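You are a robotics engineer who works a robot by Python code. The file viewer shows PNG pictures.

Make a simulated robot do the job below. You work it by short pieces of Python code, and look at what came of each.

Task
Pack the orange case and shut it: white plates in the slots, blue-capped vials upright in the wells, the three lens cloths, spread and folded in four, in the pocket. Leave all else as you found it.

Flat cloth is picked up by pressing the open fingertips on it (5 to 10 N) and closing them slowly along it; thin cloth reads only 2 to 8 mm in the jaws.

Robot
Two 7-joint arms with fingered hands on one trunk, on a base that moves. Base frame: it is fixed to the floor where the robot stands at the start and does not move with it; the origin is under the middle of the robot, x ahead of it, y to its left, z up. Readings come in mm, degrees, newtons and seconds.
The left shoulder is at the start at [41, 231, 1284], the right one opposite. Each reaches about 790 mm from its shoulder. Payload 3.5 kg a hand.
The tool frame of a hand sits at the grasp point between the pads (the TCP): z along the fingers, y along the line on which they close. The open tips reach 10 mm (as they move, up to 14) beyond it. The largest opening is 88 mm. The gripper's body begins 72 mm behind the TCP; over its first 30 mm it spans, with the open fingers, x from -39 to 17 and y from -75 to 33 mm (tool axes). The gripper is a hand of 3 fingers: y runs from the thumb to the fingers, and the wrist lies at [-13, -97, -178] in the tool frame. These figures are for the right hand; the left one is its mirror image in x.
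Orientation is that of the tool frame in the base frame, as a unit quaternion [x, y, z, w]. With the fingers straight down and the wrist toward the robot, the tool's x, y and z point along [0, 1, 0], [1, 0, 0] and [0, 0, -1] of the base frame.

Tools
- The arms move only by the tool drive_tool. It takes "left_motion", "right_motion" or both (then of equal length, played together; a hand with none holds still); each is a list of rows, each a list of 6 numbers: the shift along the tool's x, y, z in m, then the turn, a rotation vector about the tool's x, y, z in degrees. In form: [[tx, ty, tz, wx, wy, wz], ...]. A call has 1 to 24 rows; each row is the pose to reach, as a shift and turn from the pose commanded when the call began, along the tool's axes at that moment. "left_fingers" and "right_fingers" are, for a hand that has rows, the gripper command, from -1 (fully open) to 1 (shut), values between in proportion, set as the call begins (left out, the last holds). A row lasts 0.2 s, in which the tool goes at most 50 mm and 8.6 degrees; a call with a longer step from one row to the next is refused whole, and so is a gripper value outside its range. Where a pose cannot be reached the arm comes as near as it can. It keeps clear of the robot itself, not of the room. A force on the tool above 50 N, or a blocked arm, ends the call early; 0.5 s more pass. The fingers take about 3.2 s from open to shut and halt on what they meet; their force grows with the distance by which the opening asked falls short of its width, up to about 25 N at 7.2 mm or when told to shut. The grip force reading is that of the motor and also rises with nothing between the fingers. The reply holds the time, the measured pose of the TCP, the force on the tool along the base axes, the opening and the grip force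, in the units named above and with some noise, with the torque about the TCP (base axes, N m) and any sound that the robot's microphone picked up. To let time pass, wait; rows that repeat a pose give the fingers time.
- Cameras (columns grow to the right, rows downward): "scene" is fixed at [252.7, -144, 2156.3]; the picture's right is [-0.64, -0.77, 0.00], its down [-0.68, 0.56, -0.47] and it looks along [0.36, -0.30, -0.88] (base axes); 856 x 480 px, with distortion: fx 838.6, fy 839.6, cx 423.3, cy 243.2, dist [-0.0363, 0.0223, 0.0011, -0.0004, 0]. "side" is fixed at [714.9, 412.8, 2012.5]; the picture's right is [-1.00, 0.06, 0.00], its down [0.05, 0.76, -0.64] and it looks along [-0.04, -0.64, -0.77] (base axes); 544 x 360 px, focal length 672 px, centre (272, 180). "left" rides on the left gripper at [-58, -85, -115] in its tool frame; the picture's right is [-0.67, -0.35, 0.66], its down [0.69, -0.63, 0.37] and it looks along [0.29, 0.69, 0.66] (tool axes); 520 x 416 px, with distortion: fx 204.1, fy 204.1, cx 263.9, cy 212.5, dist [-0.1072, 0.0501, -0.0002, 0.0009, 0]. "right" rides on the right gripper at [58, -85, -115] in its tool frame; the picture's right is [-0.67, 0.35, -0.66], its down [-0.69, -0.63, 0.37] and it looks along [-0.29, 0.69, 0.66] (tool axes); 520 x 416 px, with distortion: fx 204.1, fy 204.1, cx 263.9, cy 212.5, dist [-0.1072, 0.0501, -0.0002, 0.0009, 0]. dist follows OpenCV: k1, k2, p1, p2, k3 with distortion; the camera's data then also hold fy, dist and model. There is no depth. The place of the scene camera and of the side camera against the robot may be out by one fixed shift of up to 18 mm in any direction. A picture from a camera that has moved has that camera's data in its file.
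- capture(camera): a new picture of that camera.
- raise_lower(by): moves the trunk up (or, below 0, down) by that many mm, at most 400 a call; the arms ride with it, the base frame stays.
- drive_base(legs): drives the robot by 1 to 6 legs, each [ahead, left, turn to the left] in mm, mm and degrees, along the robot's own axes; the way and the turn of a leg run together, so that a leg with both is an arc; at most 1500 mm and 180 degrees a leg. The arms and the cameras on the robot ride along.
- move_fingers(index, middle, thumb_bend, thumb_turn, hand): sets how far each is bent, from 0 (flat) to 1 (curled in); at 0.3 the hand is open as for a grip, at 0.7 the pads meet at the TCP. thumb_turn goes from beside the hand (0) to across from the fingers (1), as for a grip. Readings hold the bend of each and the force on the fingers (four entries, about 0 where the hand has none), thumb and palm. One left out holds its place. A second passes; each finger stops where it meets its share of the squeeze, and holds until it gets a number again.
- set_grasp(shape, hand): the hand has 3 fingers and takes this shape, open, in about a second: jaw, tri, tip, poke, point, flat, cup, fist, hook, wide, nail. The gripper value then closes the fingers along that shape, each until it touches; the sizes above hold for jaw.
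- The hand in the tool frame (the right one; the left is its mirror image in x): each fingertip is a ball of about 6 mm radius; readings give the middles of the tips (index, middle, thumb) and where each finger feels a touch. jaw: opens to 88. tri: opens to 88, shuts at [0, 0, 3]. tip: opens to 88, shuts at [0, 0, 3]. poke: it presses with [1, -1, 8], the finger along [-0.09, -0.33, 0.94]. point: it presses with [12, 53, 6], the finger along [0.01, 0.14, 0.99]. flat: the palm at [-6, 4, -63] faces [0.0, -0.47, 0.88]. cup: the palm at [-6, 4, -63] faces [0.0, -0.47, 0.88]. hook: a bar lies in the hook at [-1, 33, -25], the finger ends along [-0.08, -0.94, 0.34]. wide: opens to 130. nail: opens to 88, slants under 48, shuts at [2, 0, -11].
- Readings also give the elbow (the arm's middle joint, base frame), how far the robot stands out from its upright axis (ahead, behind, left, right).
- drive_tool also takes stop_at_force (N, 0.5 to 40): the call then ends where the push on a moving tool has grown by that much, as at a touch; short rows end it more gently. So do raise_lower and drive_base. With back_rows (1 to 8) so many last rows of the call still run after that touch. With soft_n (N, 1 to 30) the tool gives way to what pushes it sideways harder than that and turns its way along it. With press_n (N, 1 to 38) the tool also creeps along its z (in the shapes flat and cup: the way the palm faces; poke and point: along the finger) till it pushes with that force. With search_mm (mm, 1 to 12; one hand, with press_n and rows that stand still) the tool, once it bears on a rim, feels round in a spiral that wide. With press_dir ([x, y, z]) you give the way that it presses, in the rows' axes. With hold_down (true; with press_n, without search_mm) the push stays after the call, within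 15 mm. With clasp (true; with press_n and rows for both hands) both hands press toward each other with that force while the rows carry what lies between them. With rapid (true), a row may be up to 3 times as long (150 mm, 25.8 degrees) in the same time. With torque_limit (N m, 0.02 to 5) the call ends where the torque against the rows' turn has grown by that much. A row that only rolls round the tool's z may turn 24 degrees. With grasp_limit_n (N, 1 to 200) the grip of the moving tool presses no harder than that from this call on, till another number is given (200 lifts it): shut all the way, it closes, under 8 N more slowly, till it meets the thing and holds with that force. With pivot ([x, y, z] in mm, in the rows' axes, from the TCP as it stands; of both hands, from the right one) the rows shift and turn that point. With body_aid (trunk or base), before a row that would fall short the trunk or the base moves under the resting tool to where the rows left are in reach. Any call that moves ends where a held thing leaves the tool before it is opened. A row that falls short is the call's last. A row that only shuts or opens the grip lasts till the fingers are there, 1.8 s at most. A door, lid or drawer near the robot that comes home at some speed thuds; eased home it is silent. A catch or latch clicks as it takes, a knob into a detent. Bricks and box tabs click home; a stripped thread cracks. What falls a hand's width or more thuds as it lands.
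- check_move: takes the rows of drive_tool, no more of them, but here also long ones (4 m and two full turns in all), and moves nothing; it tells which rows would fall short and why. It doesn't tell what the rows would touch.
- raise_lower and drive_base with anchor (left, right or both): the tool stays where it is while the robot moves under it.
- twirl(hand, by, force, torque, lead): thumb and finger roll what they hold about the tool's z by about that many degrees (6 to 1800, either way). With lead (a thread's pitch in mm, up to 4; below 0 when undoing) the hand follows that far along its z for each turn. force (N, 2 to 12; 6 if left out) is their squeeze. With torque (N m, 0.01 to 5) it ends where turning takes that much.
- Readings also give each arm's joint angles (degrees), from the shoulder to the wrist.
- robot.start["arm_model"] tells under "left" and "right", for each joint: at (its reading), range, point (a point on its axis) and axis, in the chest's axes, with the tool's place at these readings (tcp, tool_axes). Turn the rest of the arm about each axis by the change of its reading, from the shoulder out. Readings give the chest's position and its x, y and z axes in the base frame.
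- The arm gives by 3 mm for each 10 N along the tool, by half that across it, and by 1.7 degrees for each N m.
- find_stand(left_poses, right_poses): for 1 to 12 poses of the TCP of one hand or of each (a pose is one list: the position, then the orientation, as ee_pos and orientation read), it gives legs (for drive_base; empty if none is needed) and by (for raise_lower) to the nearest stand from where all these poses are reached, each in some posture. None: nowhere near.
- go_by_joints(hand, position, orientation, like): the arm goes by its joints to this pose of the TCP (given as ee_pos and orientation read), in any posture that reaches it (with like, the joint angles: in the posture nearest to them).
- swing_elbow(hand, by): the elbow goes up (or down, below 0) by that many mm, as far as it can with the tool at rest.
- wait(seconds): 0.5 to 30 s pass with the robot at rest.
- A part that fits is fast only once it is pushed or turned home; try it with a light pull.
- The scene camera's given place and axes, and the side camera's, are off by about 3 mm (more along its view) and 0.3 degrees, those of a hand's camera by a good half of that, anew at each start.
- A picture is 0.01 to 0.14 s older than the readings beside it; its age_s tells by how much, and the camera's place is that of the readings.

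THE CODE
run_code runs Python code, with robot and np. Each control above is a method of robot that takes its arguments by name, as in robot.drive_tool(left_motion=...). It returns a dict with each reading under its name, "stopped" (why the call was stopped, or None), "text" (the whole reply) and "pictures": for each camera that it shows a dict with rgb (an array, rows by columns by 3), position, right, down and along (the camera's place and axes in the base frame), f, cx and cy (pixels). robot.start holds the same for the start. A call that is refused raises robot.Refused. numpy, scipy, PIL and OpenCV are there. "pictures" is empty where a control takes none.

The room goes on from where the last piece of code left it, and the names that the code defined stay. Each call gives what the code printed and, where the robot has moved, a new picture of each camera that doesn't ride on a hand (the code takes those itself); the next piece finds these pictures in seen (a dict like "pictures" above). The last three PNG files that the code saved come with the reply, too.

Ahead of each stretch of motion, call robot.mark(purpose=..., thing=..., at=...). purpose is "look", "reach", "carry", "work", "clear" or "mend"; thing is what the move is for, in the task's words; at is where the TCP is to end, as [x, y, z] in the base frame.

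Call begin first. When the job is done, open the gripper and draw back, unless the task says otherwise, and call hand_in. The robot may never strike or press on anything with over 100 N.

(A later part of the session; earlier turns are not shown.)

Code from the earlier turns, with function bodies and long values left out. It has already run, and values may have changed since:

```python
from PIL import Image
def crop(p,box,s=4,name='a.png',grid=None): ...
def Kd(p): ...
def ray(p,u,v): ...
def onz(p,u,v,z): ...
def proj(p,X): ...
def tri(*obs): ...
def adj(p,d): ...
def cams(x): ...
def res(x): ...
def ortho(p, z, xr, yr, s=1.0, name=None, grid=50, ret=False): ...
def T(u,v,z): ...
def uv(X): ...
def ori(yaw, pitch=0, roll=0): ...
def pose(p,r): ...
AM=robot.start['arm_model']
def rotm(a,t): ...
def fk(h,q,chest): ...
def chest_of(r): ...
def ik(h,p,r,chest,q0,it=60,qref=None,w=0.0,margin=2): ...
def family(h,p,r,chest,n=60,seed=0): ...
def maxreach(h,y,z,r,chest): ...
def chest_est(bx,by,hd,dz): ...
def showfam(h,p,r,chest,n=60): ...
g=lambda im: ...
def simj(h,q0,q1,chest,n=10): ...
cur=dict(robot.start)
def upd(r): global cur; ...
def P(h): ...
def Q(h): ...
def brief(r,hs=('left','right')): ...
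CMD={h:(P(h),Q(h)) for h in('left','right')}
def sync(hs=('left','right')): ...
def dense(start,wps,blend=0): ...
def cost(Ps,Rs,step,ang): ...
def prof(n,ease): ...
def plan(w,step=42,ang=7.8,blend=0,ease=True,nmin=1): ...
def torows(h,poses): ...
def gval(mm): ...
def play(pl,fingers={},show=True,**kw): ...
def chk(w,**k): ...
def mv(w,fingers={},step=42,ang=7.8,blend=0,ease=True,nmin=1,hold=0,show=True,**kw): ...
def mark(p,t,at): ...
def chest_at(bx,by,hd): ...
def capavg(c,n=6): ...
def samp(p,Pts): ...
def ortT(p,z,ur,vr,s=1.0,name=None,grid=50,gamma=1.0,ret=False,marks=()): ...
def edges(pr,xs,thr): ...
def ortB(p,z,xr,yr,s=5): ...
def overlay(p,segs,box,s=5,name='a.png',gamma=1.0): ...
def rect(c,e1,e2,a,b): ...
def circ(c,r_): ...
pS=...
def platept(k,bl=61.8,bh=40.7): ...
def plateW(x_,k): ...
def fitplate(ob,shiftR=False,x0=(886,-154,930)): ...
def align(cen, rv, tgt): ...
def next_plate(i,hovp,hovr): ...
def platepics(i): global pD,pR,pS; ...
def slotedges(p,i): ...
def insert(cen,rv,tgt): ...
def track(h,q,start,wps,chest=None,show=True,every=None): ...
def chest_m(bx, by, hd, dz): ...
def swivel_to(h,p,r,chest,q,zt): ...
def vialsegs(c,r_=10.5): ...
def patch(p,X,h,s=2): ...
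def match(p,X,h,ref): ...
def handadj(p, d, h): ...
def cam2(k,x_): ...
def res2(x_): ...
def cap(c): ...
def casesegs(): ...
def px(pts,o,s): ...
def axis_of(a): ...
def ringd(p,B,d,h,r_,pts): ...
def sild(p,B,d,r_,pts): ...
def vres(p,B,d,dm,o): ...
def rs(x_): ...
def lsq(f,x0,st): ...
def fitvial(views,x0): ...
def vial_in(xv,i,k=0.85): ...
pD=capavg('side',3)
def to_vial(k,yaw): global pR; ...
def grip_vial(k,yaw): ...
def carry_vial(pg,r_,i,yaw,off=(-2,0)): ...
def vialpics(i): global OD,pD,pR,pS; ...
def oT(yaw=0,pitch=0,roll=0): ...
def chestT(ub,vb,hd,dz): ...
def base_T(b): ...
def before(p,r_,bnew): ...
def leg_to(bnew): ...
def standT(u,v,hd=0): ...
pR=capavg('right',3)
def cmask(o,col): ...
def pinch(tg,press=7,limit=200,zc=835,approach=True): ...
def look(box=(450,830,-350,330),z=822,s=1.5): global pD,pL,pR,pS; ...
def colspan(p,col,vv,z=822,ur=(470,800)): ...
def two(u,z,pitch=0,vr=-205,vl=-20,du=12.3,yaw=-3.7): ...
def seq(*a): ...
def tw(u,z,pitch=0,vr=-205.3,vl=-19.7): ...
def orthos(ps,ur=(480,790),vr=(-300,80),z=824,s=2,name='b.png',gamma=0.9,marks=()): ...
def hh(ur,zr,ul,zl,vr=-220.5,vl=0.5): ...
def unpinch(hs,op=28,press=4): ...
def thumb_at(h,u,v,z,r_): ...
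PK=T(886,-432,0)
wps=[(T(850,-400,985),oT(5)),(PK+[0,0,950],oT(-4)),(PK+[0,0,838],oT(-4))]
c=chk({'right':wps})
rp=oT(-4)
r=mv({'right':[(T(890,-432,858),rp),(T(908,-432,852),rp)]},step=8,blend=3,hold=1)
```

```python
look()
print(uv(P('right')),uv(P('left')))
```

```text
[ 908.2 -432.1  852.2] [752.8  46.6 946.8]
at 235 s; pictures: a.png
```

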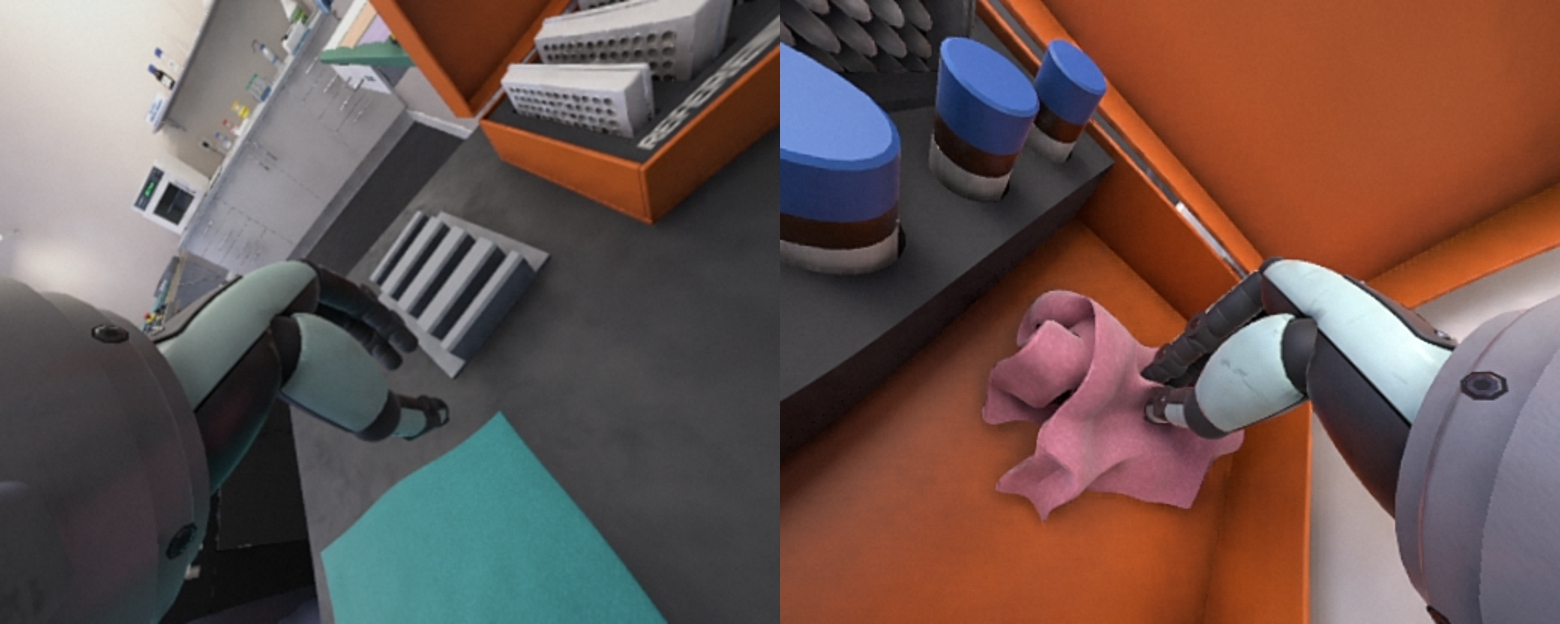

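```python
crop(pR,(120,170,330,370),5,'a.png',grid=0) if False else None
im=Image.fromarray(g(pR['rgb'])).crop((110,170,330,370)).resize((1100,1000),Image.BICUBIC);im.save('a.png')
im=Image.new('RGB',(1600,700));im.paste(Image.fromarray(pS['rgb']).resize((856,480)),(0,0));im.paste(Image.fromarray(pD['rgb']).resize((744,492)),(856,0));im.save('b.png')
print(cur['text'])
```

```text
time: 234.8
left_ee_pos: [749.5, -84.8, 946.8]
left_orientation: [0.767, 0.641, 0.002, -0.001]
left_wrist_force: [1.6, 0.5, -0.2]
left_moment: [-0.18, 0.12, -0.03]
left_finger_gap: 27.2
left_grip_force: 0.0
left_shape: jaw
left_bend: [0.57, 0.57, 0.59, 1.0]
left_finger forces: [0.0, 0.1, 0.0, 0.1, 0.1, 0.1]
left_fingertips: [[-5.2, 19.7, 3.2], [9.0, 20.3, 3.2], [0.8, -21.7, 2.4]]
left_joint angles: [68.0, 27.4, -51.1, 105.3, 74.6, -123.9, 113.7]
left_elbow: [627.0, 220.0, 1042.0]
right_ee_pos: [819.4, -583.2, 852.2]
right_orientation: [0.787, 0.616, 0.001, -0.002]
right_wrist_force: [-2.5, 2.0, 0.3]
right_moment: [-0.3, -0.24, -0.11]
right_finger_gap: 0.0
right_grip_force: 25.0
right_shape: jaw
right_bend: [0.72, 0.7, 0.65, 1.0]
right_finger forces: [0.0, 0.0, 0.0, 0.0, 0.0, 0.1]
right_fingertips: [[5.1, -3.7, 0.4], [-9.2, 3.2, 4.7], [-5.8, -12.6, 3.1]]
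right_joint angles: [56.3, 50.8, -29.8, 44.7, 77.2, -59.8, 15.6]
right_elbow: [449.0, -477.0, 1057.0]
right joints allow a turn about the tool's z of: [70.0, -20.0]
trunk travel left (down, up): [-232.0, 222.0]
robot x, y, heading: [241.3, -10.1, -10.3]
stands out: [700.0, 260.0, 360.0, 520.0]
chest position: [254.1, -15.8, 1155.7]
chest axes: [[0.9762, -0.1702, -0.1347], [0.172, 0.9851, 0.0011], [0.1325, -0.0242, 0.9909]]
at 235 s; pictures: a.png, b.png
```

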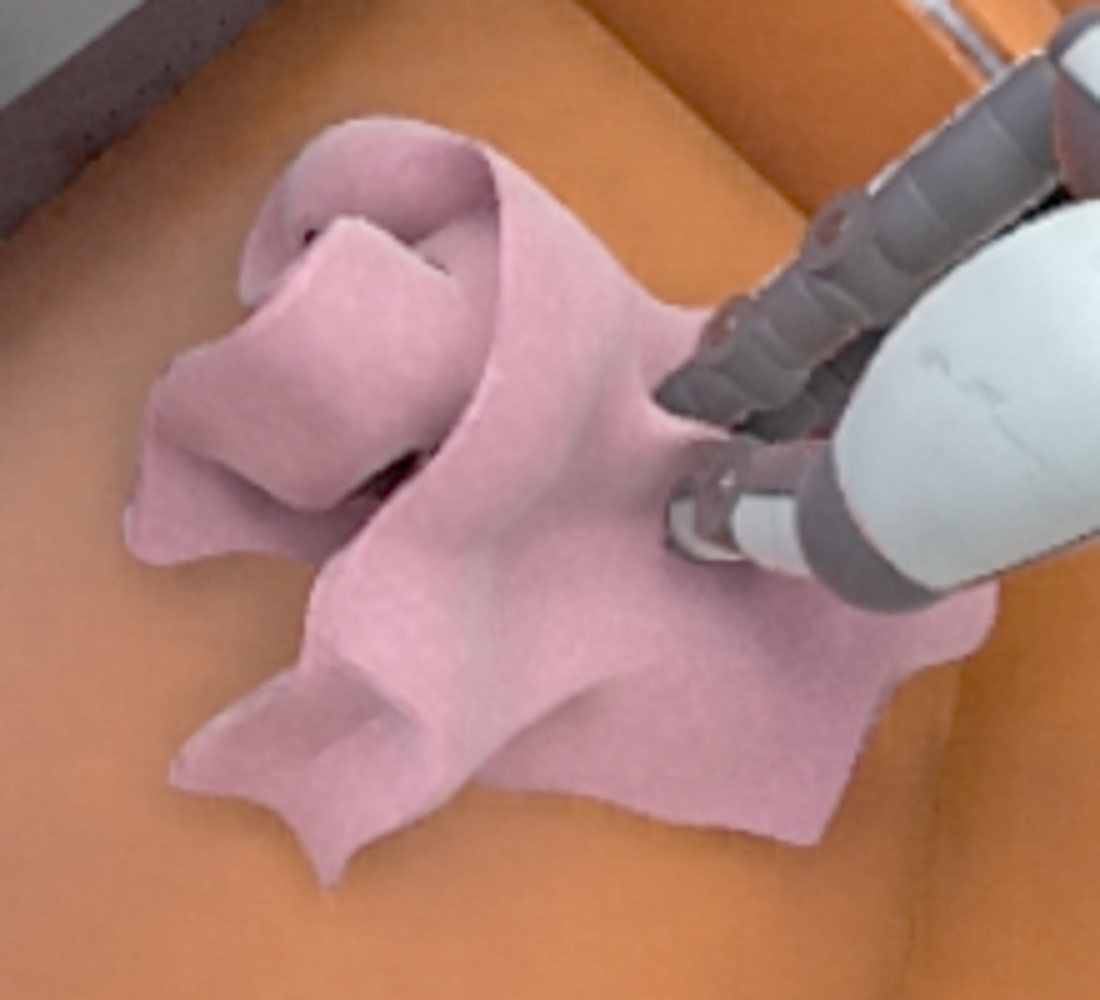

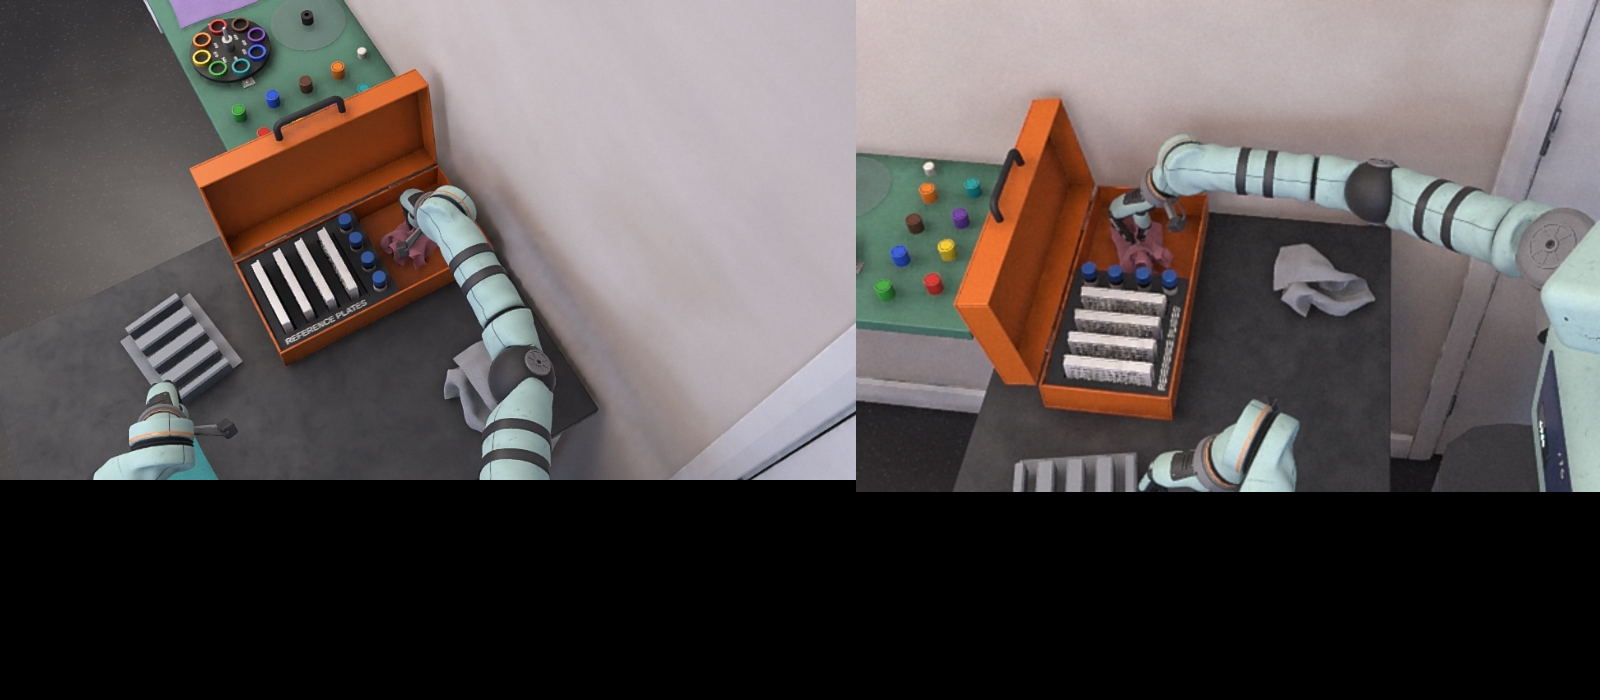

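```python
rp=oT(-4)
mark('carry','pink lens cloth',T(892,-438,838))
r=mv({'right':[(T(894,-438,841),rp)]},step=12)
r=unpinch(['right'],55,4)
mark('clear','pink lens cloth',T(885,-430,900))
r=mv({'right':[(T(892,-438,870),rp),(T(880,-432,905),rp)]},step=25,blend=10)
look()
im=Image.fromarray(g(pR['rgb'])).crop((110,170,370,410)).resize((1040,960),Image.BICUBIC);im.save('a.png')
orthos([pR,pS,pD],(780,1000),(-540,-320),830,3)
```

```text
t=235.5 stopped=None
 right [805.2, -586.4, 843.6] uv=[ 894.8 -437.7  843.6] yaw,roll,pitch=[-14.    0.    0.3] F=[3.0, -1.7, 3.7] gap=0.0 gf=24.9 ff=[0.0, 0.0, 0.0, 0.1, 0.1, 0.0]
    q=[52.5, 52.7, -29.3, 49.4, 76.8, -58.7, 17.2] elbow_uv=[ 510. -404. 1050.]
  * right joints allow a turn about the tool's z of: [70.0, -20.0]
t=238.6 stopped=None
 right [805.3, -586.7, 839.4] uv=[ 894.9 -437.9  839.4] yaw,roll,pitch=[-14.    0.1   0.4] F=[2.2, 1.5, 4.6] gap=56.0 gf=0.2 ff=[0.0, 0.0, 0.0, 0.1, 0.0, 0.0]
    q=[52.3, 52.3, -29.3, 48.8, 76.6, -57.9, 16.5] elbow_uv=[ 510. -403. 1048.]
  * left_mean force: [1.53, 0.01, -0.19]
  * right_mean force: [1.16, 0.45, 2.37]
  * right joints allow a turn about the tool's z of: [70.0, -20.0]
t=240.1 stopped=None
 right [790.7, -577.6, 902.3] uv=[ 879.  -431.5  902.3] yaw,roll,pitch=[-14.   -0.1  -0.5] F=[-0.7, -0.2, -1.1] gap=53.6 gf=0.1 ff=[0.0, 0.1, 0.0, 0.0, 0.1, 0.1]
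    q=[51.4, 59.8, -27.9, 63.0, 79.9, -69.2, 28.3] elbow_uv=[ 492. -430. 1070.]
  * right joints allow a turn about the tool's z of: [90.0, -40.0]
at 240 s; pictures: scene, side, a.png, b.png
```

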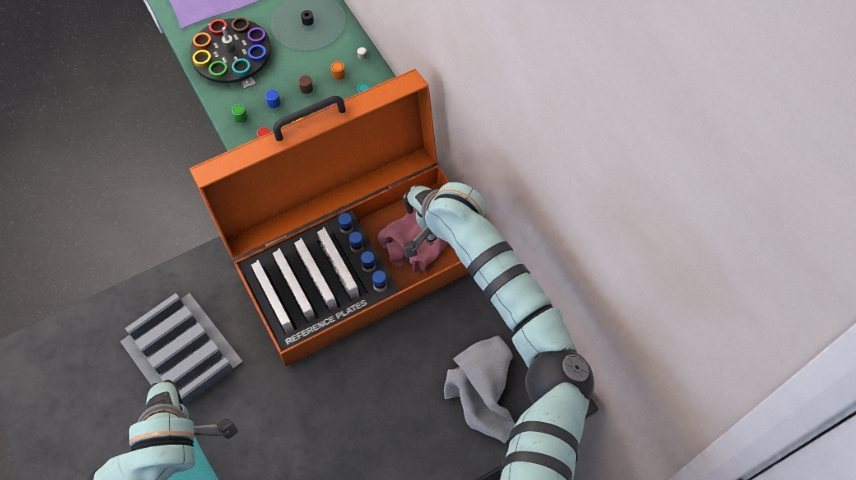

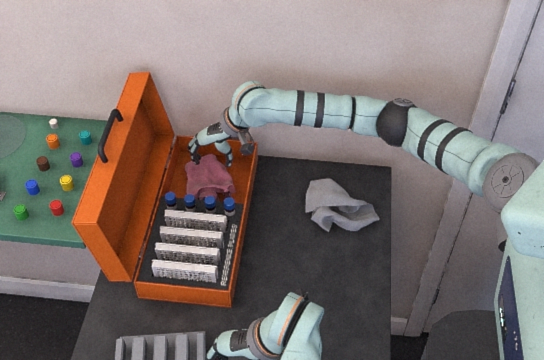

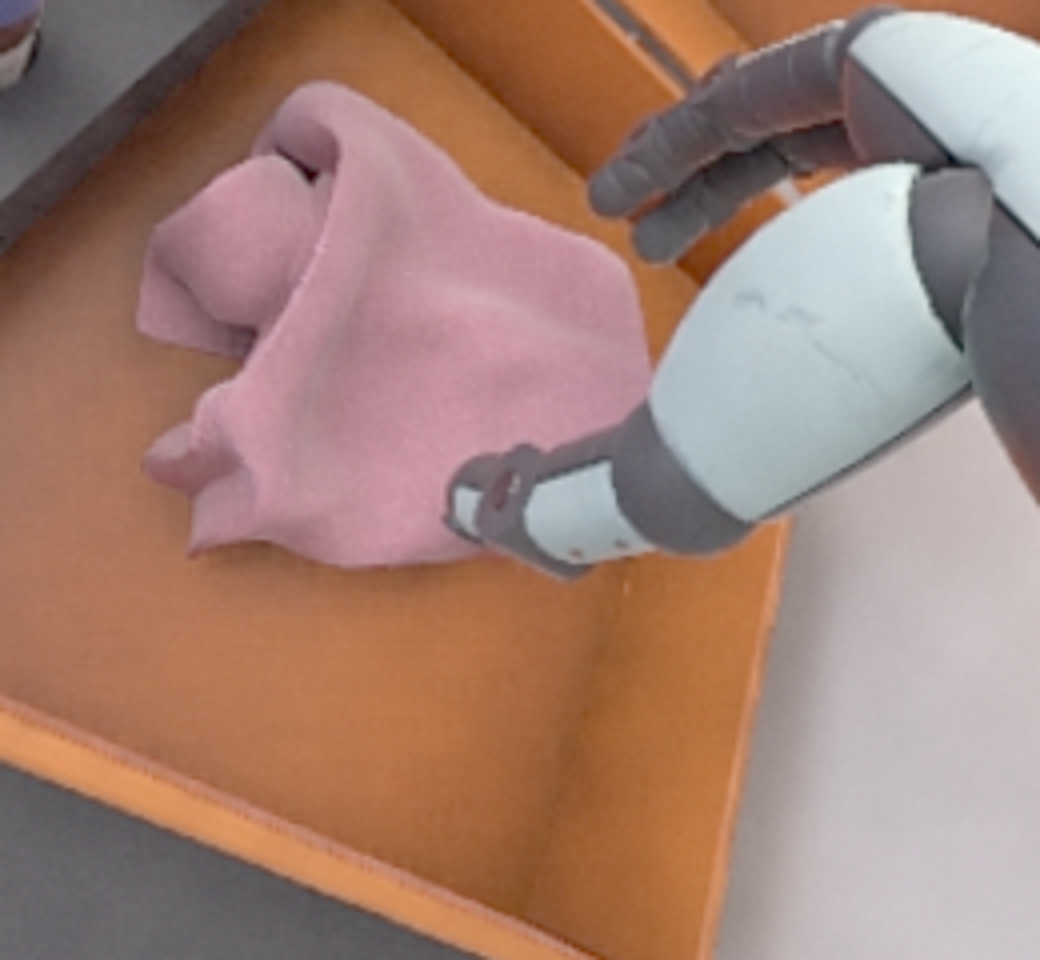

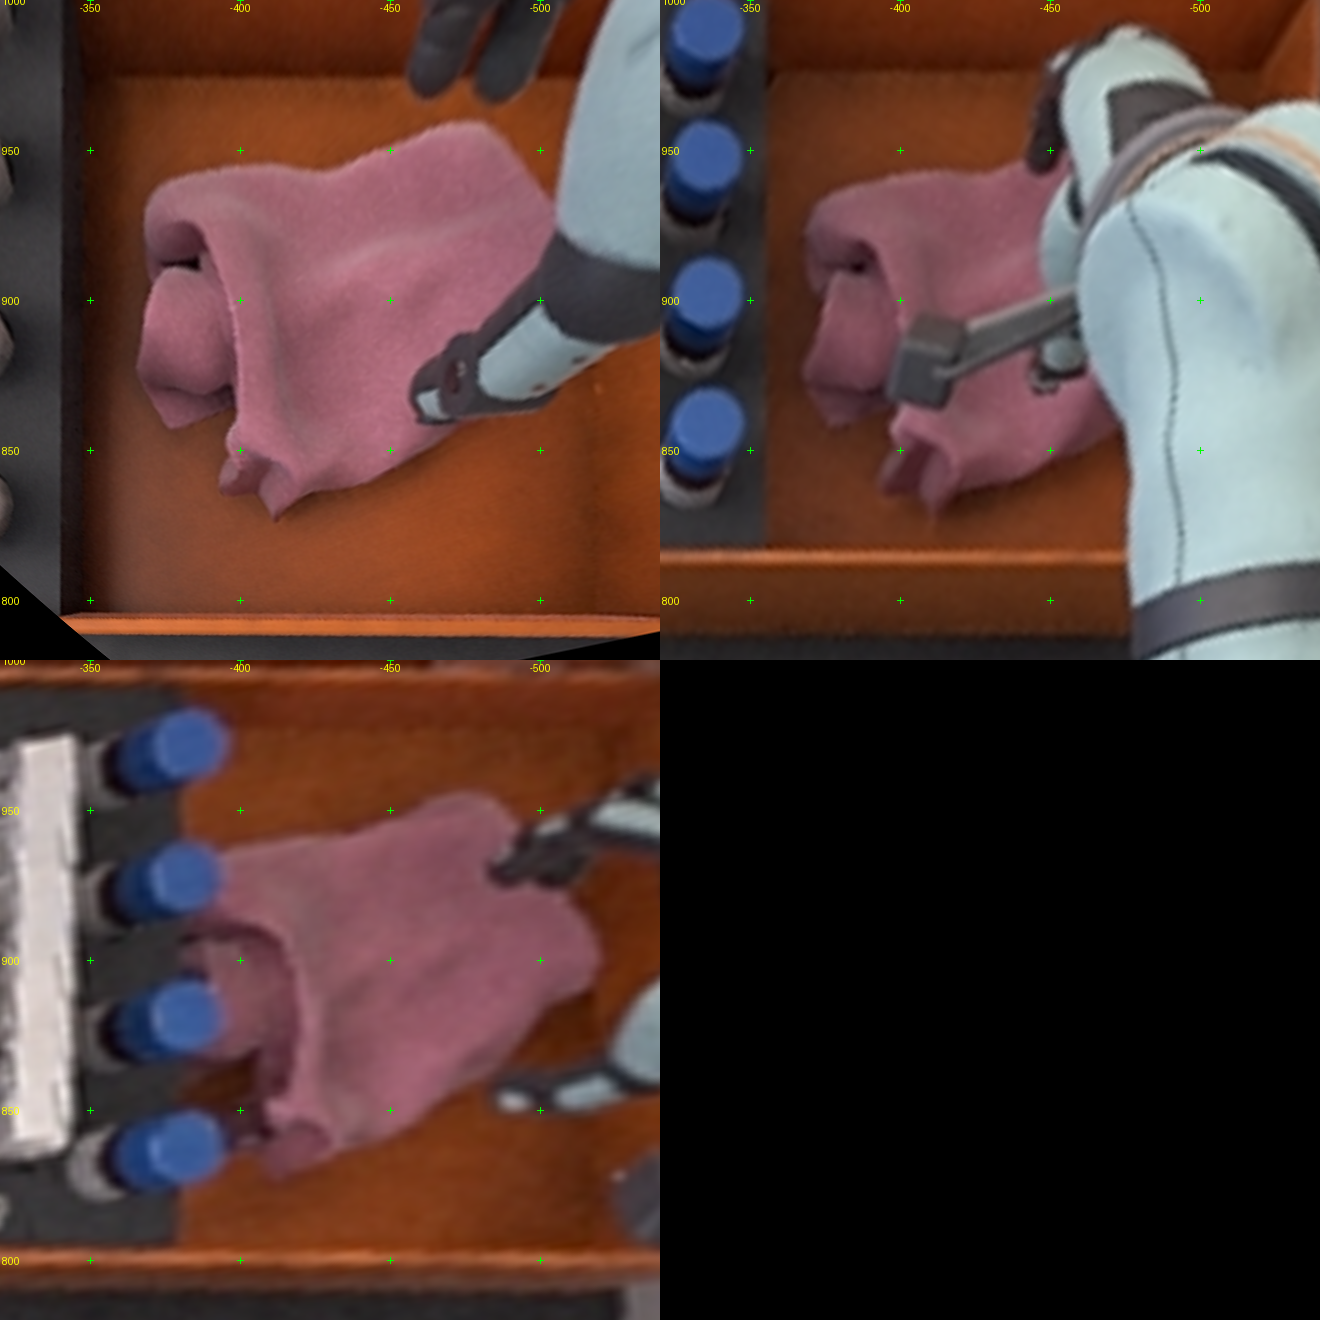

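```python
mark('mend','pink lens cloth',T(917,-432,838))
rp=oT(2)
w={'right':[(T(915,-431,872),rp),(T(917,-431,843),rp)]}
print(chk(w,blend=10))
r=mv(w,{'right':gval(28)},step=14,blend=10)
r=pinch({'right':CMD['right']},press=7,approach=False)
mark('mend','pink lens cloth',T(850,-432,965))
r=mv({'right':[(T(912,-431,880),rp),(T(870,-432,945),rp),(T(850,-432,965),rp)]},step=25,blend=20)
look()
im=Image.new('RGB',(1600,800));im.paste(Image.fromarray(g(pR['rgb'])).crop((110,170,370,410)).resize((866,800),Image.BICUBIC),(0,0));im.paste(Image.fromarray(g(pD['rgb'])).crop((165,90,275,210)).resize((733,800),Image.BICUBIC),(866,0));im.save('a.png')
```

```text
every row is in reach
t=241.8 stopped=None
 right [828.0, -583.9, 840.7] uv=[ 916.8 -431.2  840.7] yaw,roll,pitch=[-7.9  0.1 -0.7] F=[-0.8, 0.8, 1.4] gap=27.6 gf=0.1 ff=[0.1, 0.0, 0.1, 0.1, 0.1, 0.0]
    q=[60.9, 46.1, -27.1, 31.4, 81.9, -58.3, -2.1] elbow_uv=[ 545. -367. 1063.]
  * right joints allow a turn about the tool's z of: [60.0, 0.0]
t=243.3 stopped=None
 right [828.7, -583.2, 839.1] uv=[ 917.4 -430.4  839.1] yaw,roll,pitch=[-8.   0.1 -0.7] F=[0.4, 0.3, 6.7] gap=29.6 gf=0.1 ff=[0.0, 0.0, 0.0, 0.0, 0.0, 0.1]
    q=[61.4, 45.5, -27.1, 30.1, 81.8, -58.0, -2.9] elbow_uv=[ 548. -364. 1063.]
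  * left_mean force: [3.14, 0.57, -1.84]
  * right_mean force: [0.17, 0.59, 5.18]
  * right joints allow a turn about the tool's z of: [60.0, 0.0]
{'right': [[4.4, 19.6, 3.1], [-8.6, 19.8, 2.8], [-0.4, -21.1, 2.5]]}
t=246.8 stopped=None
 right [829.2, -584.0, 839.0] uv=[ 918.  -431.1  839. ] yaw,roll,pitch=[-8.  -0.2 -0.2] F=[0.9, -0.3, 6.6] gap=0.0 gf=24.9 ff=[0.0, 0.0, 0.0, 0.0, 0.0, 0.0]
    q=[61.0, 45.7, -27.1, 30.7, 81.4, -57.4, -2.8] elbow_uv=[ 547. -366. 1062.]
  * left_mean force: [2.73, 0.49, -1.86]
  * right_mean force: [1.2, -0.86, 6.19]
  * right joints allow a turn about the tool's z of: [60.0, 0.0]
{'right': [[6.1, -1.6, 2.8], [-8.6, 0.4, 2.4], [-0.7, -10.9, 1.5]]}
t=248.8 stopped=None
 right [759.9, -572.6, 961.8] uv=[ 847.8 -431.9  961.8] yaw,roll,pitch=[-8.  -0.2 -0.2] F=[-0.1, 1.6, -1.4] gap=0.0 gf=25.2 ff=[0.1, 0.0, 0.0, 0.0, 0.1, 0.1]
    q=[48.4, 67.5, -22.6, 74.1, 89.3, -77.1, 27.8] elbow_uv=[ 465. -456. 1093.]
  * right joints allow a turn about the tool's z of: [120.0, -50.0]
at 249 s; pictures: scene, side, a.png
```

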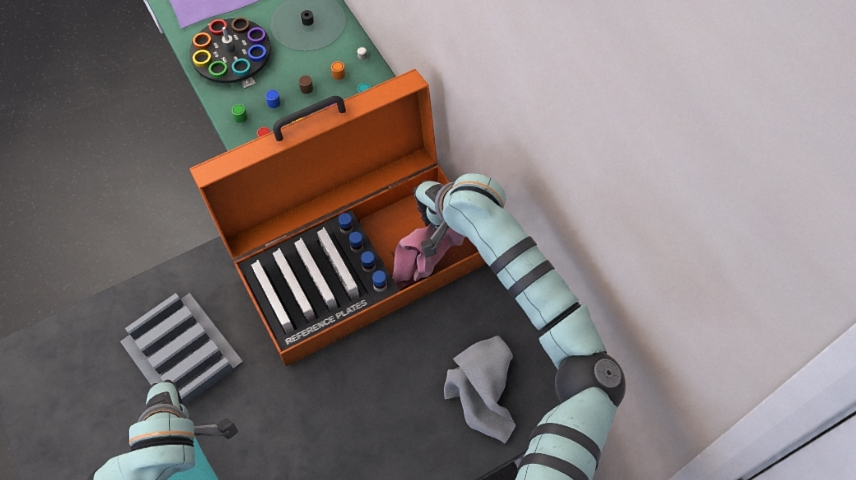

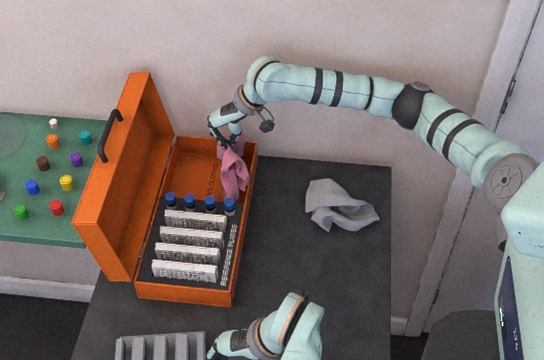

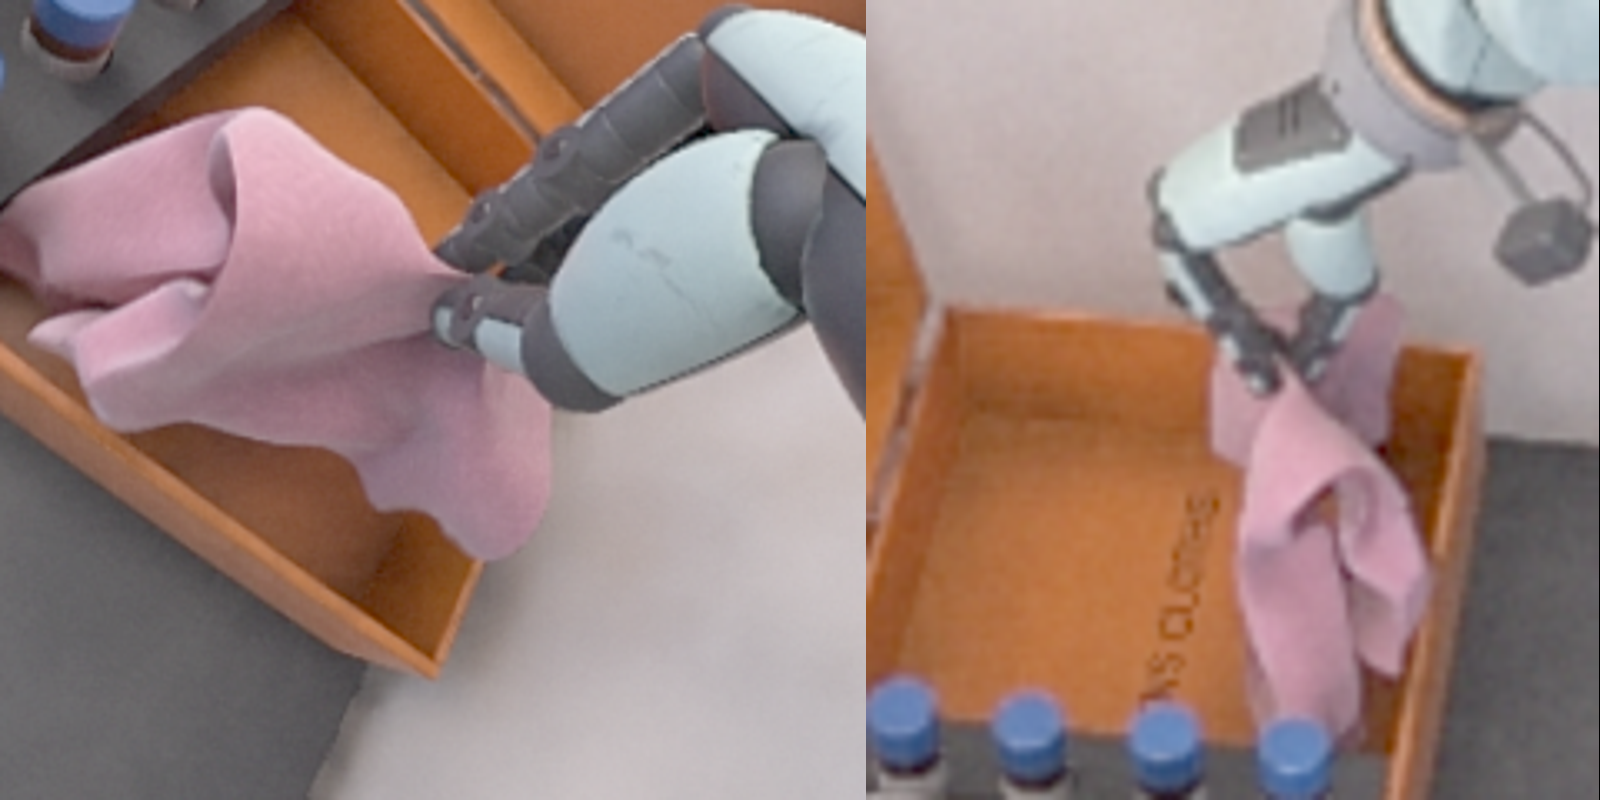

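```python
a=crop({'rgb':g(pR['rgb'])},(90,170,330,370),4,None,20);b=crop({'rgb':g(pS['rgb'])},(380,200,480,300),8,None,10)
im=Image.new('RGB',(1760,800));im.paste(a,(0,0));im.paste(b,(960,0));im.save('a.png')
crop({'rgb':g(pD['rgb'])},(195,120,275,220),9,'b.png',10)
```

```text
at 249 s; pictures: a.png, b.png
```

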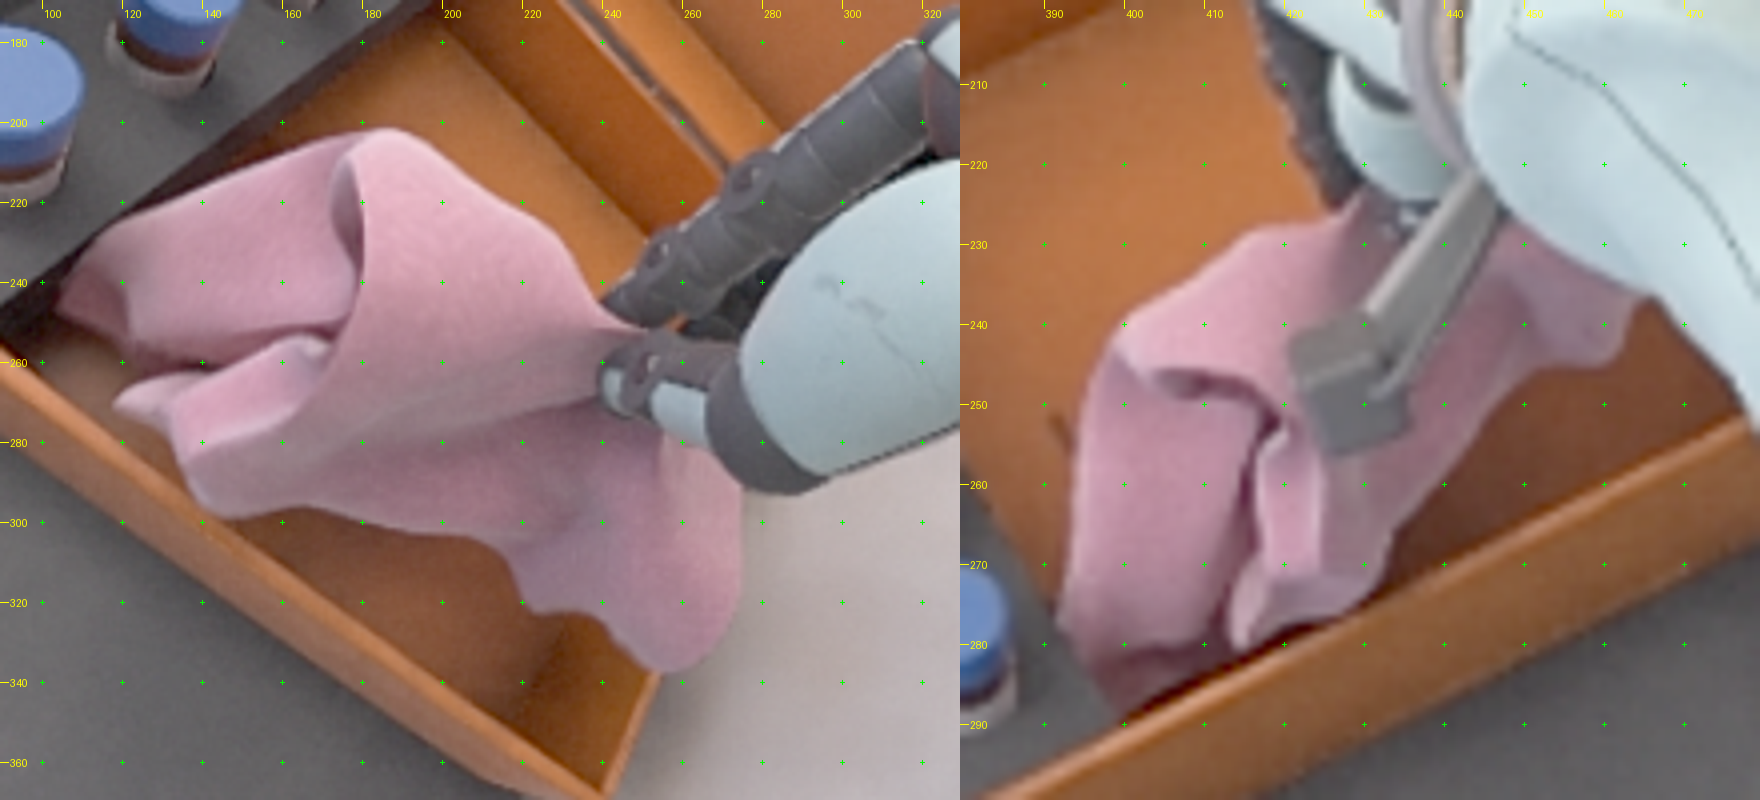

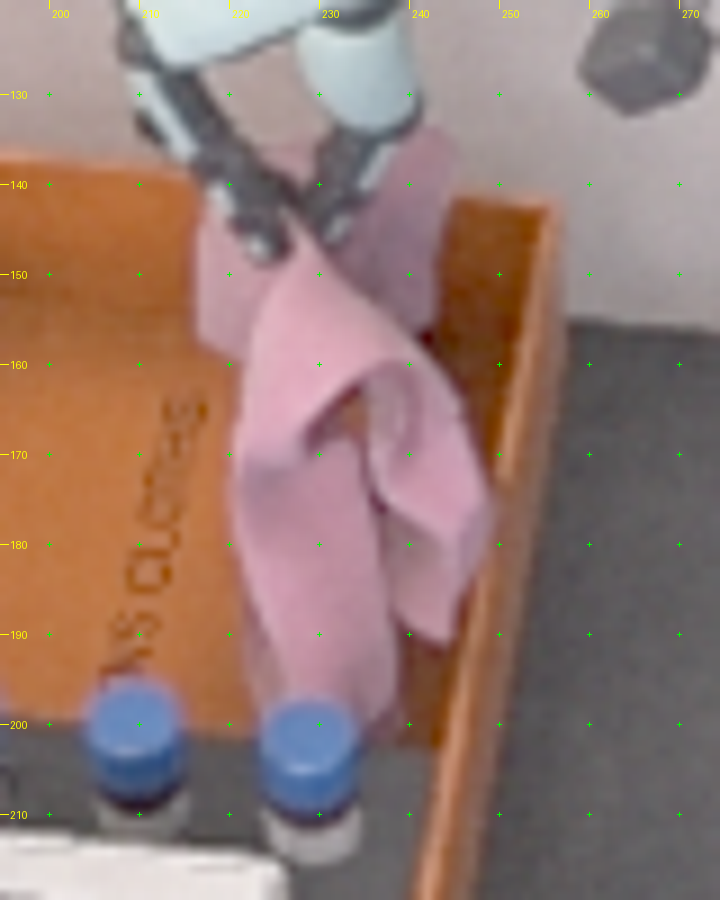

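```python
for n,o in dict(topcorner=[(pR,118,271),(pS,414.5,280.5),(pD,244,191)],botcorner=[(pR,103,247),(pS,399,289)],botbulge=[(pR,114,228),(pS,392,277)],loop=[(pR,178,208),(pS,400,244),(pD,223,170)],right1=[(pR,258,337),(pS,465,237),(pD,244,134)],right2=[(pR,222,322),(pS,459,245)]).items():
    X,e=tri(*o);print(n,uv(X),e)
q0=cur['right_joint angles']
track('right',q0,CMD['right'],[(T(832,-440,955),rp),(T(845,-440,920),rp),(T(925,-440,845),rp)])
```

```text
topcorner [ 800.4 -375.9  879.1] [0.5, 0.6, 0.2]
botcorner [ 812.7 -351.4  849.6] [0.6, 0.6]
botbulge [ 825.2 -347.2  875.9] [1.3, 1.3]
loop [ 841.7 -373.2  945.1] [1.2, 0.9, 0.6]
right1 [ 806.1 -473.2  949.8] [0.7, 6.2, 6.6]
right2 [ 813.  -468.6  900.8] [0.0, 0.0]
[ 832. -440.  955.] q [ 44.  69. -21.  76.  90. -75.  27.] err 0.1 el [ 452. -465. 1090.] wr [ 736. -456. 1133.]
[ 845. -440.  920.] q [ 44.  65. -22.  71.  86. -71.  23.] err 0.0 el [ 463. -453. 1072.] wr [ 749. -456. 1098.]
[ 925. -440.  845.] q [ 70.  41. -24.  11.  83. -54. -18.] err 1.7 el [ 576. -333. 1091.] wr [ 827. -455. 1023.]
min elbow v -464.8
at 249 s; pictures: none, as the robot has not moved
```

```python
def epi(p,u,v,q,zs):
    return [(z,uv(onz(p,u,v,z)).round()[:2].tolist(),[proj(a,onz(p,u,v,z)).round(1).tolist() for a in q]) for z in zs]
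for pt in [(258,337),(222,322),(274,300),(210,303)]:
    print(pt)
    for l in epi(pR,*pt,[pS,pD],(960,945,930,915,900,885)): print('  ',l)
pR=capavg('right',8)
a=pR['rgb'][240:350,170:290].astype(float);a=(a-a.min())/(a.max()-a.min());Image.fromarray((255*a).astype('u1')).resize((1080,990),Image.LANCZOS).save('a.png')
```

```text
(258, 337)
   (960, [802.0, -466.0], [[462.4, 234.1], [247.7, 135.0]])
   (945, [807.0, -477.0], [[466.5, 232.9], [246.3, 135.8]])
   (930, [812.0, -489.0], [[470.5, 231.8], [245.0, 136.6]])
   (915, [817.0, -500.0], [[474.4, 230.8], [243.7, 137.3]])
   (900, [822.0, -512.0], [[478.2, 229.7], [242.4, 138.1]])
   (885, [828.0, -524.0], [[481.9, 228.7], [241.2, 138.8]])
(222, 322)
   (960, [796.0, -438.0], [[449.1, 244.5], [248.7, 144.8]])
   (945, [800.0, -445.0], [[451.7, 244.6], [247.4, 146.7]])
   (930, [805.0, -453.0], [[454.2, 244.7], [246.1, 148.6]])
   (915, [809.0, -461.0], [[456.7, 244.8], [244.9, 150.5]])
   (900, [813.0, -469.0], [[459.1, 244.9], [243.7, 152.3]])
   (885, [818.0, -477.0], [[461.5, 245.0], [242.6, 154.1]])
(274, 300)
   (960, [830.0, -467.0], [[454.3, 220.5], [234.9, 133.6]])
   (945, [839.0, -479.0], [[457.4, 217.8], [232.1, 134.2]])
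   (930, [848.0, -490.0], [[460.5, 215.2], [229.4, 134.8]])
   (915, [856.0, -502.0], [[463.5, 212.7], [226.7, 135.4]])
   (900, [865.0, -514.0], [[466.4, 210.2], [224.0, 136.0]])
   (885, [874.0, -526.0], [[469.2, 207.9], [221.5, 136.5]])
(210, 303)
   (960, [800.0, -425.0], [[440.9, 246.0], [245.9, 149.0]])
   (945, [805.0, -431.0], [[442.6, 246.2], [244.3, 151.4]])
   (930, [810.0, -437.0], [[444.2, 246.5], [242.7, 153.8]])
   (915, [815.0, -444.0], [[445.7, 246.7], [241.2, 156.2]])
   (900, [820.0, -450.0], [[447.3, 246.9], [239.6, 158.5]])
   (885, [825.0, -456.0], [[448.8, 247.2], [238.2, 160.7]])
at 249 s; pictures: a.png
```

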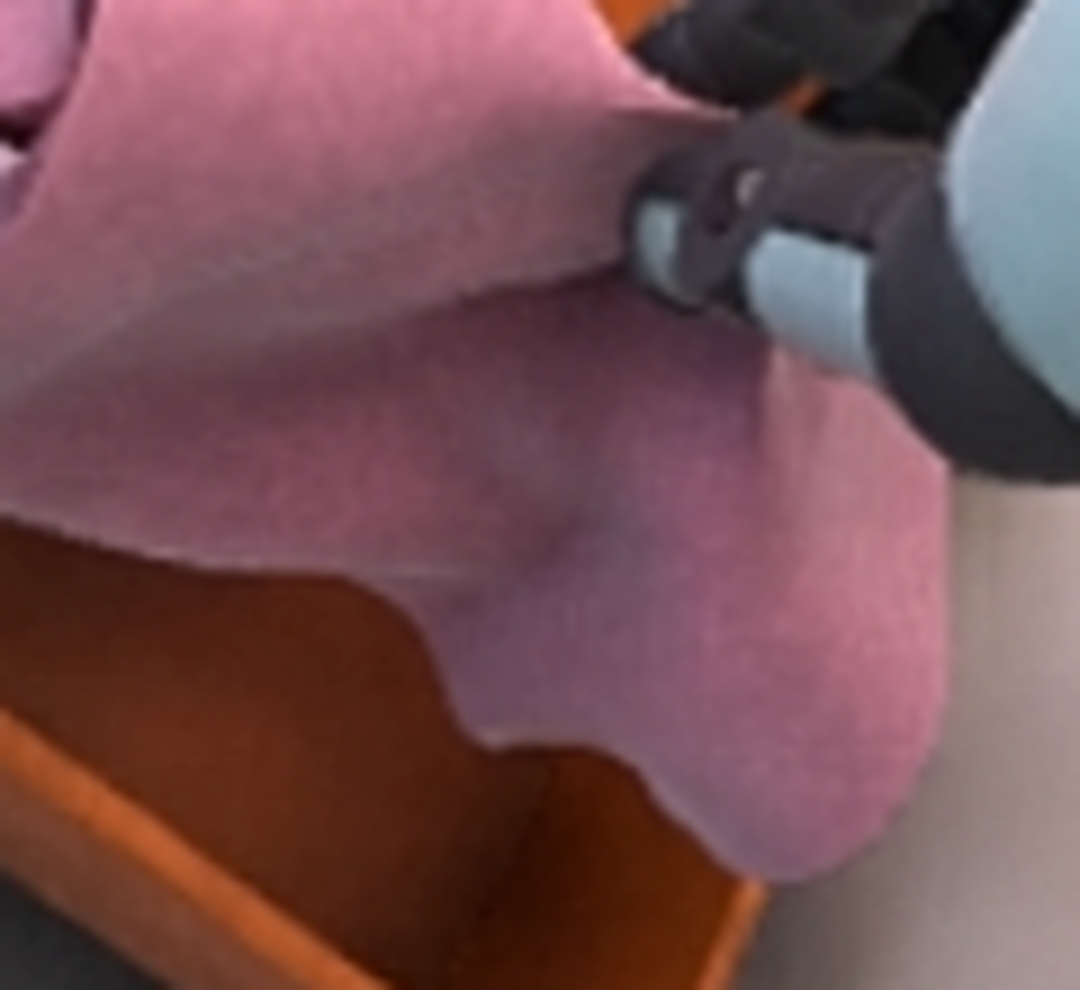

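```python
print(cur['right_elbow'],uv(cur['right_elbow']),cur['chest position'])
q0=cur['right_joint angles']
wps=[(T(830,-436,1000),rp),(T(755,-436,1000),rp),(T(755,-436,930),rp),(T(800,-436,905),rp),(T(890,-436,895),rp),(T(922,-436,850),rp)]
track('right',q0,CMD['right'],wps)
```

```text
[379.0, -530.0, 1093.0] [ 465.3 -456.1 1093. ] [253.7, -16.1, 1155.7]
[ 830. -436. 1000.] q [ 48.  72. -21.  78.  94. -81.  30.] err 0.1 el [ 455. -468. 1111.] wr [ 734. -452. 1178.]
[ 755. -436. 1000.] q [ 28.  86. -11.  97.  99. -73.  36.] err 0.0 el [ 378. -501. 1140.] wr [ 659. -452. 1178.]
[ 755. -436.  930.] q [ 23.  80. -13.  96.  89. -66.  34.] err 0.2 el [ 375. -498. 1102.] wr [ 659. -452. 1108.]
[ 800. -436.  905.] q [ 33.  70. -19.  84.  86. -67.  28.] err 0.2 el [ 418. -476. 1071.] wr [ 704. -452. 1083.]
[ 890. -436.  895.] q [ 54.  56. -24.  53.  83. -68.  13.] err 0.0 el [ 509. -413. 1064.] wr [ 794. -452. 1073.]
[ 922. -436.  850.] q [ 64.  44. -25.  24.  82. -58.  -8.] err 0.2 el [ 559. -355. 1073.] wr [ 826. -452. 1028.]
min elbow v -501.4
at 249 s; pictures: none, as the robot has not moved
```

```python
ch=chest_of(cur)
for zt in (1040,1010,990):
    q1=swivel_to('right',*CMD['right'],ch,q0,zt);print(zt,q1.round())
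    track('right',q1,CMD['right'],wps)
print(AM['right']['range'])
```

```text
1040 [ 46.  54.  -1.  72.  79. -93.  25.]
[ 830. -436. 1000.] q [ 45.  58.   1.  78.  85. -99.  30.] err 0.0 el [ 475. -437. 1053.] wr [ 734. -452. 1178.]
[ 755. -436. 1000.] q [  27.   64.   10.   97.   92. -101.   38.] err 0.0 el [ 406. -471. 1043.] wr [ 659. -452. 1178.]
[ 755. -436.  930.] q [ 22.  56.  10.  96.  82. -93.  31.] err 0.2 el [ 392. -455. 1001.] wr [ 659. -452. 1108.]
[ 800. -436.  905.] q [ 30.  52.   5.  84.  76. -89.  25.] err 0.2 el [ 431. -433.  996.] wr [ 704. -452. 1083.]
[ 890. -436.  895.] q [ 51.  45.  -1.  53.  68. -79.  10.] err 0.0 el [ 517. -385. 1031.] wr [ 794. -452. 1073.]
[ 922. -436.  850.] q [ 63.  40.  -4.  24.  64. -62.  -9.] err 0.2 el [ 561. -346. 1065.] wr [ 826. -452. 1028.]
min elbow v -470.9
1010 [  47.   42.   15.   72.   69. -104.   21.]
[ 830. -436. 1000.] q [  47.   44.   17.   78.   75. -113.   27.] err 0.2 el [ 502. -394. 1019.] wr [ 734. -452. 1178.]
[ 755. -436. 1000.] q [  33.   46.   23.   97.   87. -123.   38.] err 0.0 el [ 446. -418.  988.] wr [ 659. -452. 1178.]
[ 755. -436.  930.] q [  28.   39.   25.   96.   76. -112.   27.] err 0.2 el [ 426. -395.  949.] wr [ 659. -452. 1108.]
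[ 800. -436.  905.] q [  34.   37.   21.   84.   67. -103.   19.] err 0.2 el [ 456. -380.  956.] wr [ 704. -452. 1083.]
[ 890. -436.  895.] q [ 52.  37.  15.  53.  57. -86.   5.] err 0.0 el [ 529. -357. 1015.] wr [ 794. -452. 1073.]
[ 922. -436.  850.] q [ 64.  37.  11.  24.  52. -65. -12.] err 0.2 el [ 564. -338. 1062.] wr [ 826. -452. 1028.]
min elbow v -418.1
990 [  52.   30.   32.   73.   56. -113.   14.]
[ 830. -436. 1000.] q [  54.   31.   35.   78.   61. -124.   19.] err 0.3 el [ 537. -334. 1005.] wr [ 734. -452. 1178.]
[ 755. -436. 1000.] q [  47.   25.   43.   98.   76. -148.   32.] err 0.0 el [ 513. -322.  967.] wr [ 659. -452. 1178.]
[ 755. -436.  930.] q [  38.   22.   42.   97.   65. -129.   18.] err 0.3 el [ 478. -315.  931.] wr [ 659. -452. 1108.]
[ 800. -436.  905.] q [  41.   24.   37.   85.   56. -113.   10.] err 0.3 el [ 491. -319.  943.] wr [ 704. -452. 1083.]
[ 890. -436.  895.] q [ 55.  30.  30.  53.  45. -90.  -1.] err 0.0 el [ 542. -328. 1009.] wr [ 794. -452. 1073.]
[ 922. -436.  850.] q [ 64.  34.  25.  24.  40. -67. -14.] err 0.2 el [ 567. -331. 1060.] wr [ 826. -452. 1028.]
min elbow v -334.0
[[-66.0, 170.0], [-23.0, 147.0], [-147.0, 147.0], [2.0, 144.0], [-164.0, 164.0], [-164.0, 164.0], [-172.0, 172.0]]
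at 249 s; pictures: none, as the robot has not moved
```

```python
mark('mend','pink lens cloth',T(765,-438,940))
r=upd(robot.swing_elbow(hand='right',by=-68));brief(r,['right']);sync(['right'])
w={'right':[(T(835,-436,1003),rp),(T(765,-438,1003),rp),(T(762,-438,942),rp)]}
track('right',cur['right_joint angles'],CMD['right'],w['right'])
print(chk(w,blend=25))
```

```text
t=250.3 stopped=None
 right [760.6, -572.2, 962.0] uv=[ 848.4 -431.4  962. ] yaw,roll,pitch=[-7.9  0.2 -0.2] F=[-0.6, 0.2, -0.7] gap=0.0 gf=24.7 ff=[0.0, 0.0, 0.0, 0.1, 0.1, 0.0]
    q=[45.0, 50.3, 4.1, 73.5, 76.6, -96.7, 25.0] elbow_uv=[ 487. -414. 1030.]
[ 835. -436. 1003.] q [  46.   54.    5.   76.   82. -103.   29.] err 0.1 el [ 487. -423. 1045.] wr [ 739. -452. 1181.]
[ 765. -438. 1003.] q [  31.   58.   13.   94.   90. -107.   37.] err 0.0 el [ 425. -455. 1028.] wr [ 669. -454. 1181.]
[ 762. -438.  942.] q [  25.   52.   14.   94.   82. -100.   31.] err 0.0 el [ 409. -441.  992.] wr [ 666. -454. 1120.]
min elbow v -454.8
every row is in reach
at 250 s; pictures: scene, side
```

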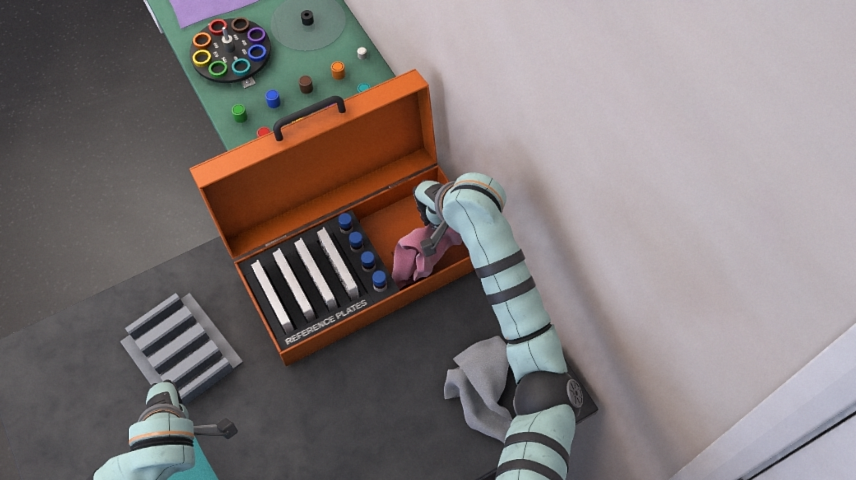

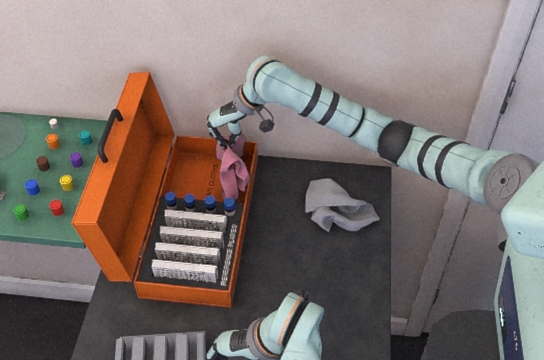

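```python
w={'right':[(T(830,-436,1000),rp),(T(765,-438,1000),rp),(T(760,-440,942),rp),(T(790,-442,914),rp),(T(835,-442,906),rp)]}
r=mv(w,step=28,blend=22)
look()
im=Image.new('RGB',(1600,800));im.paste(Image.fromarray(g(pR['rgb'])).crop((110,170,370,410)).resize((866,800),Image.BICUBIC),(0,0));im.paste(Image.fromarray(g(pD['rgb'])).crop((185,110,295,230)).resize((733,800),Image.BICUBIC),(866,0));im.save('a.png')
```

```text
t=252.7 stopped=None
 right [744.8, -580.6, 905.9] uv=[ 834.3 -442.4  905.9] yaw,roll,pitch=[-7.9 -0.  -0.3] F=[-1.9, 0.0, -1.6] gap=0.0 gf=24.9 ff=[0.0, 0.0, 0.0, 0.0, 0.0, 0.0]
    q=[38.3, 46.9, 7.3, 73.9, 72.1, -90.7, 19.0] elbow_uv=[ 466. -409.  998.]
  * right joints allow a turn about the tool's z of: [120.0, -50.0]
at 253 s; pictures: scene, side, a.png
```

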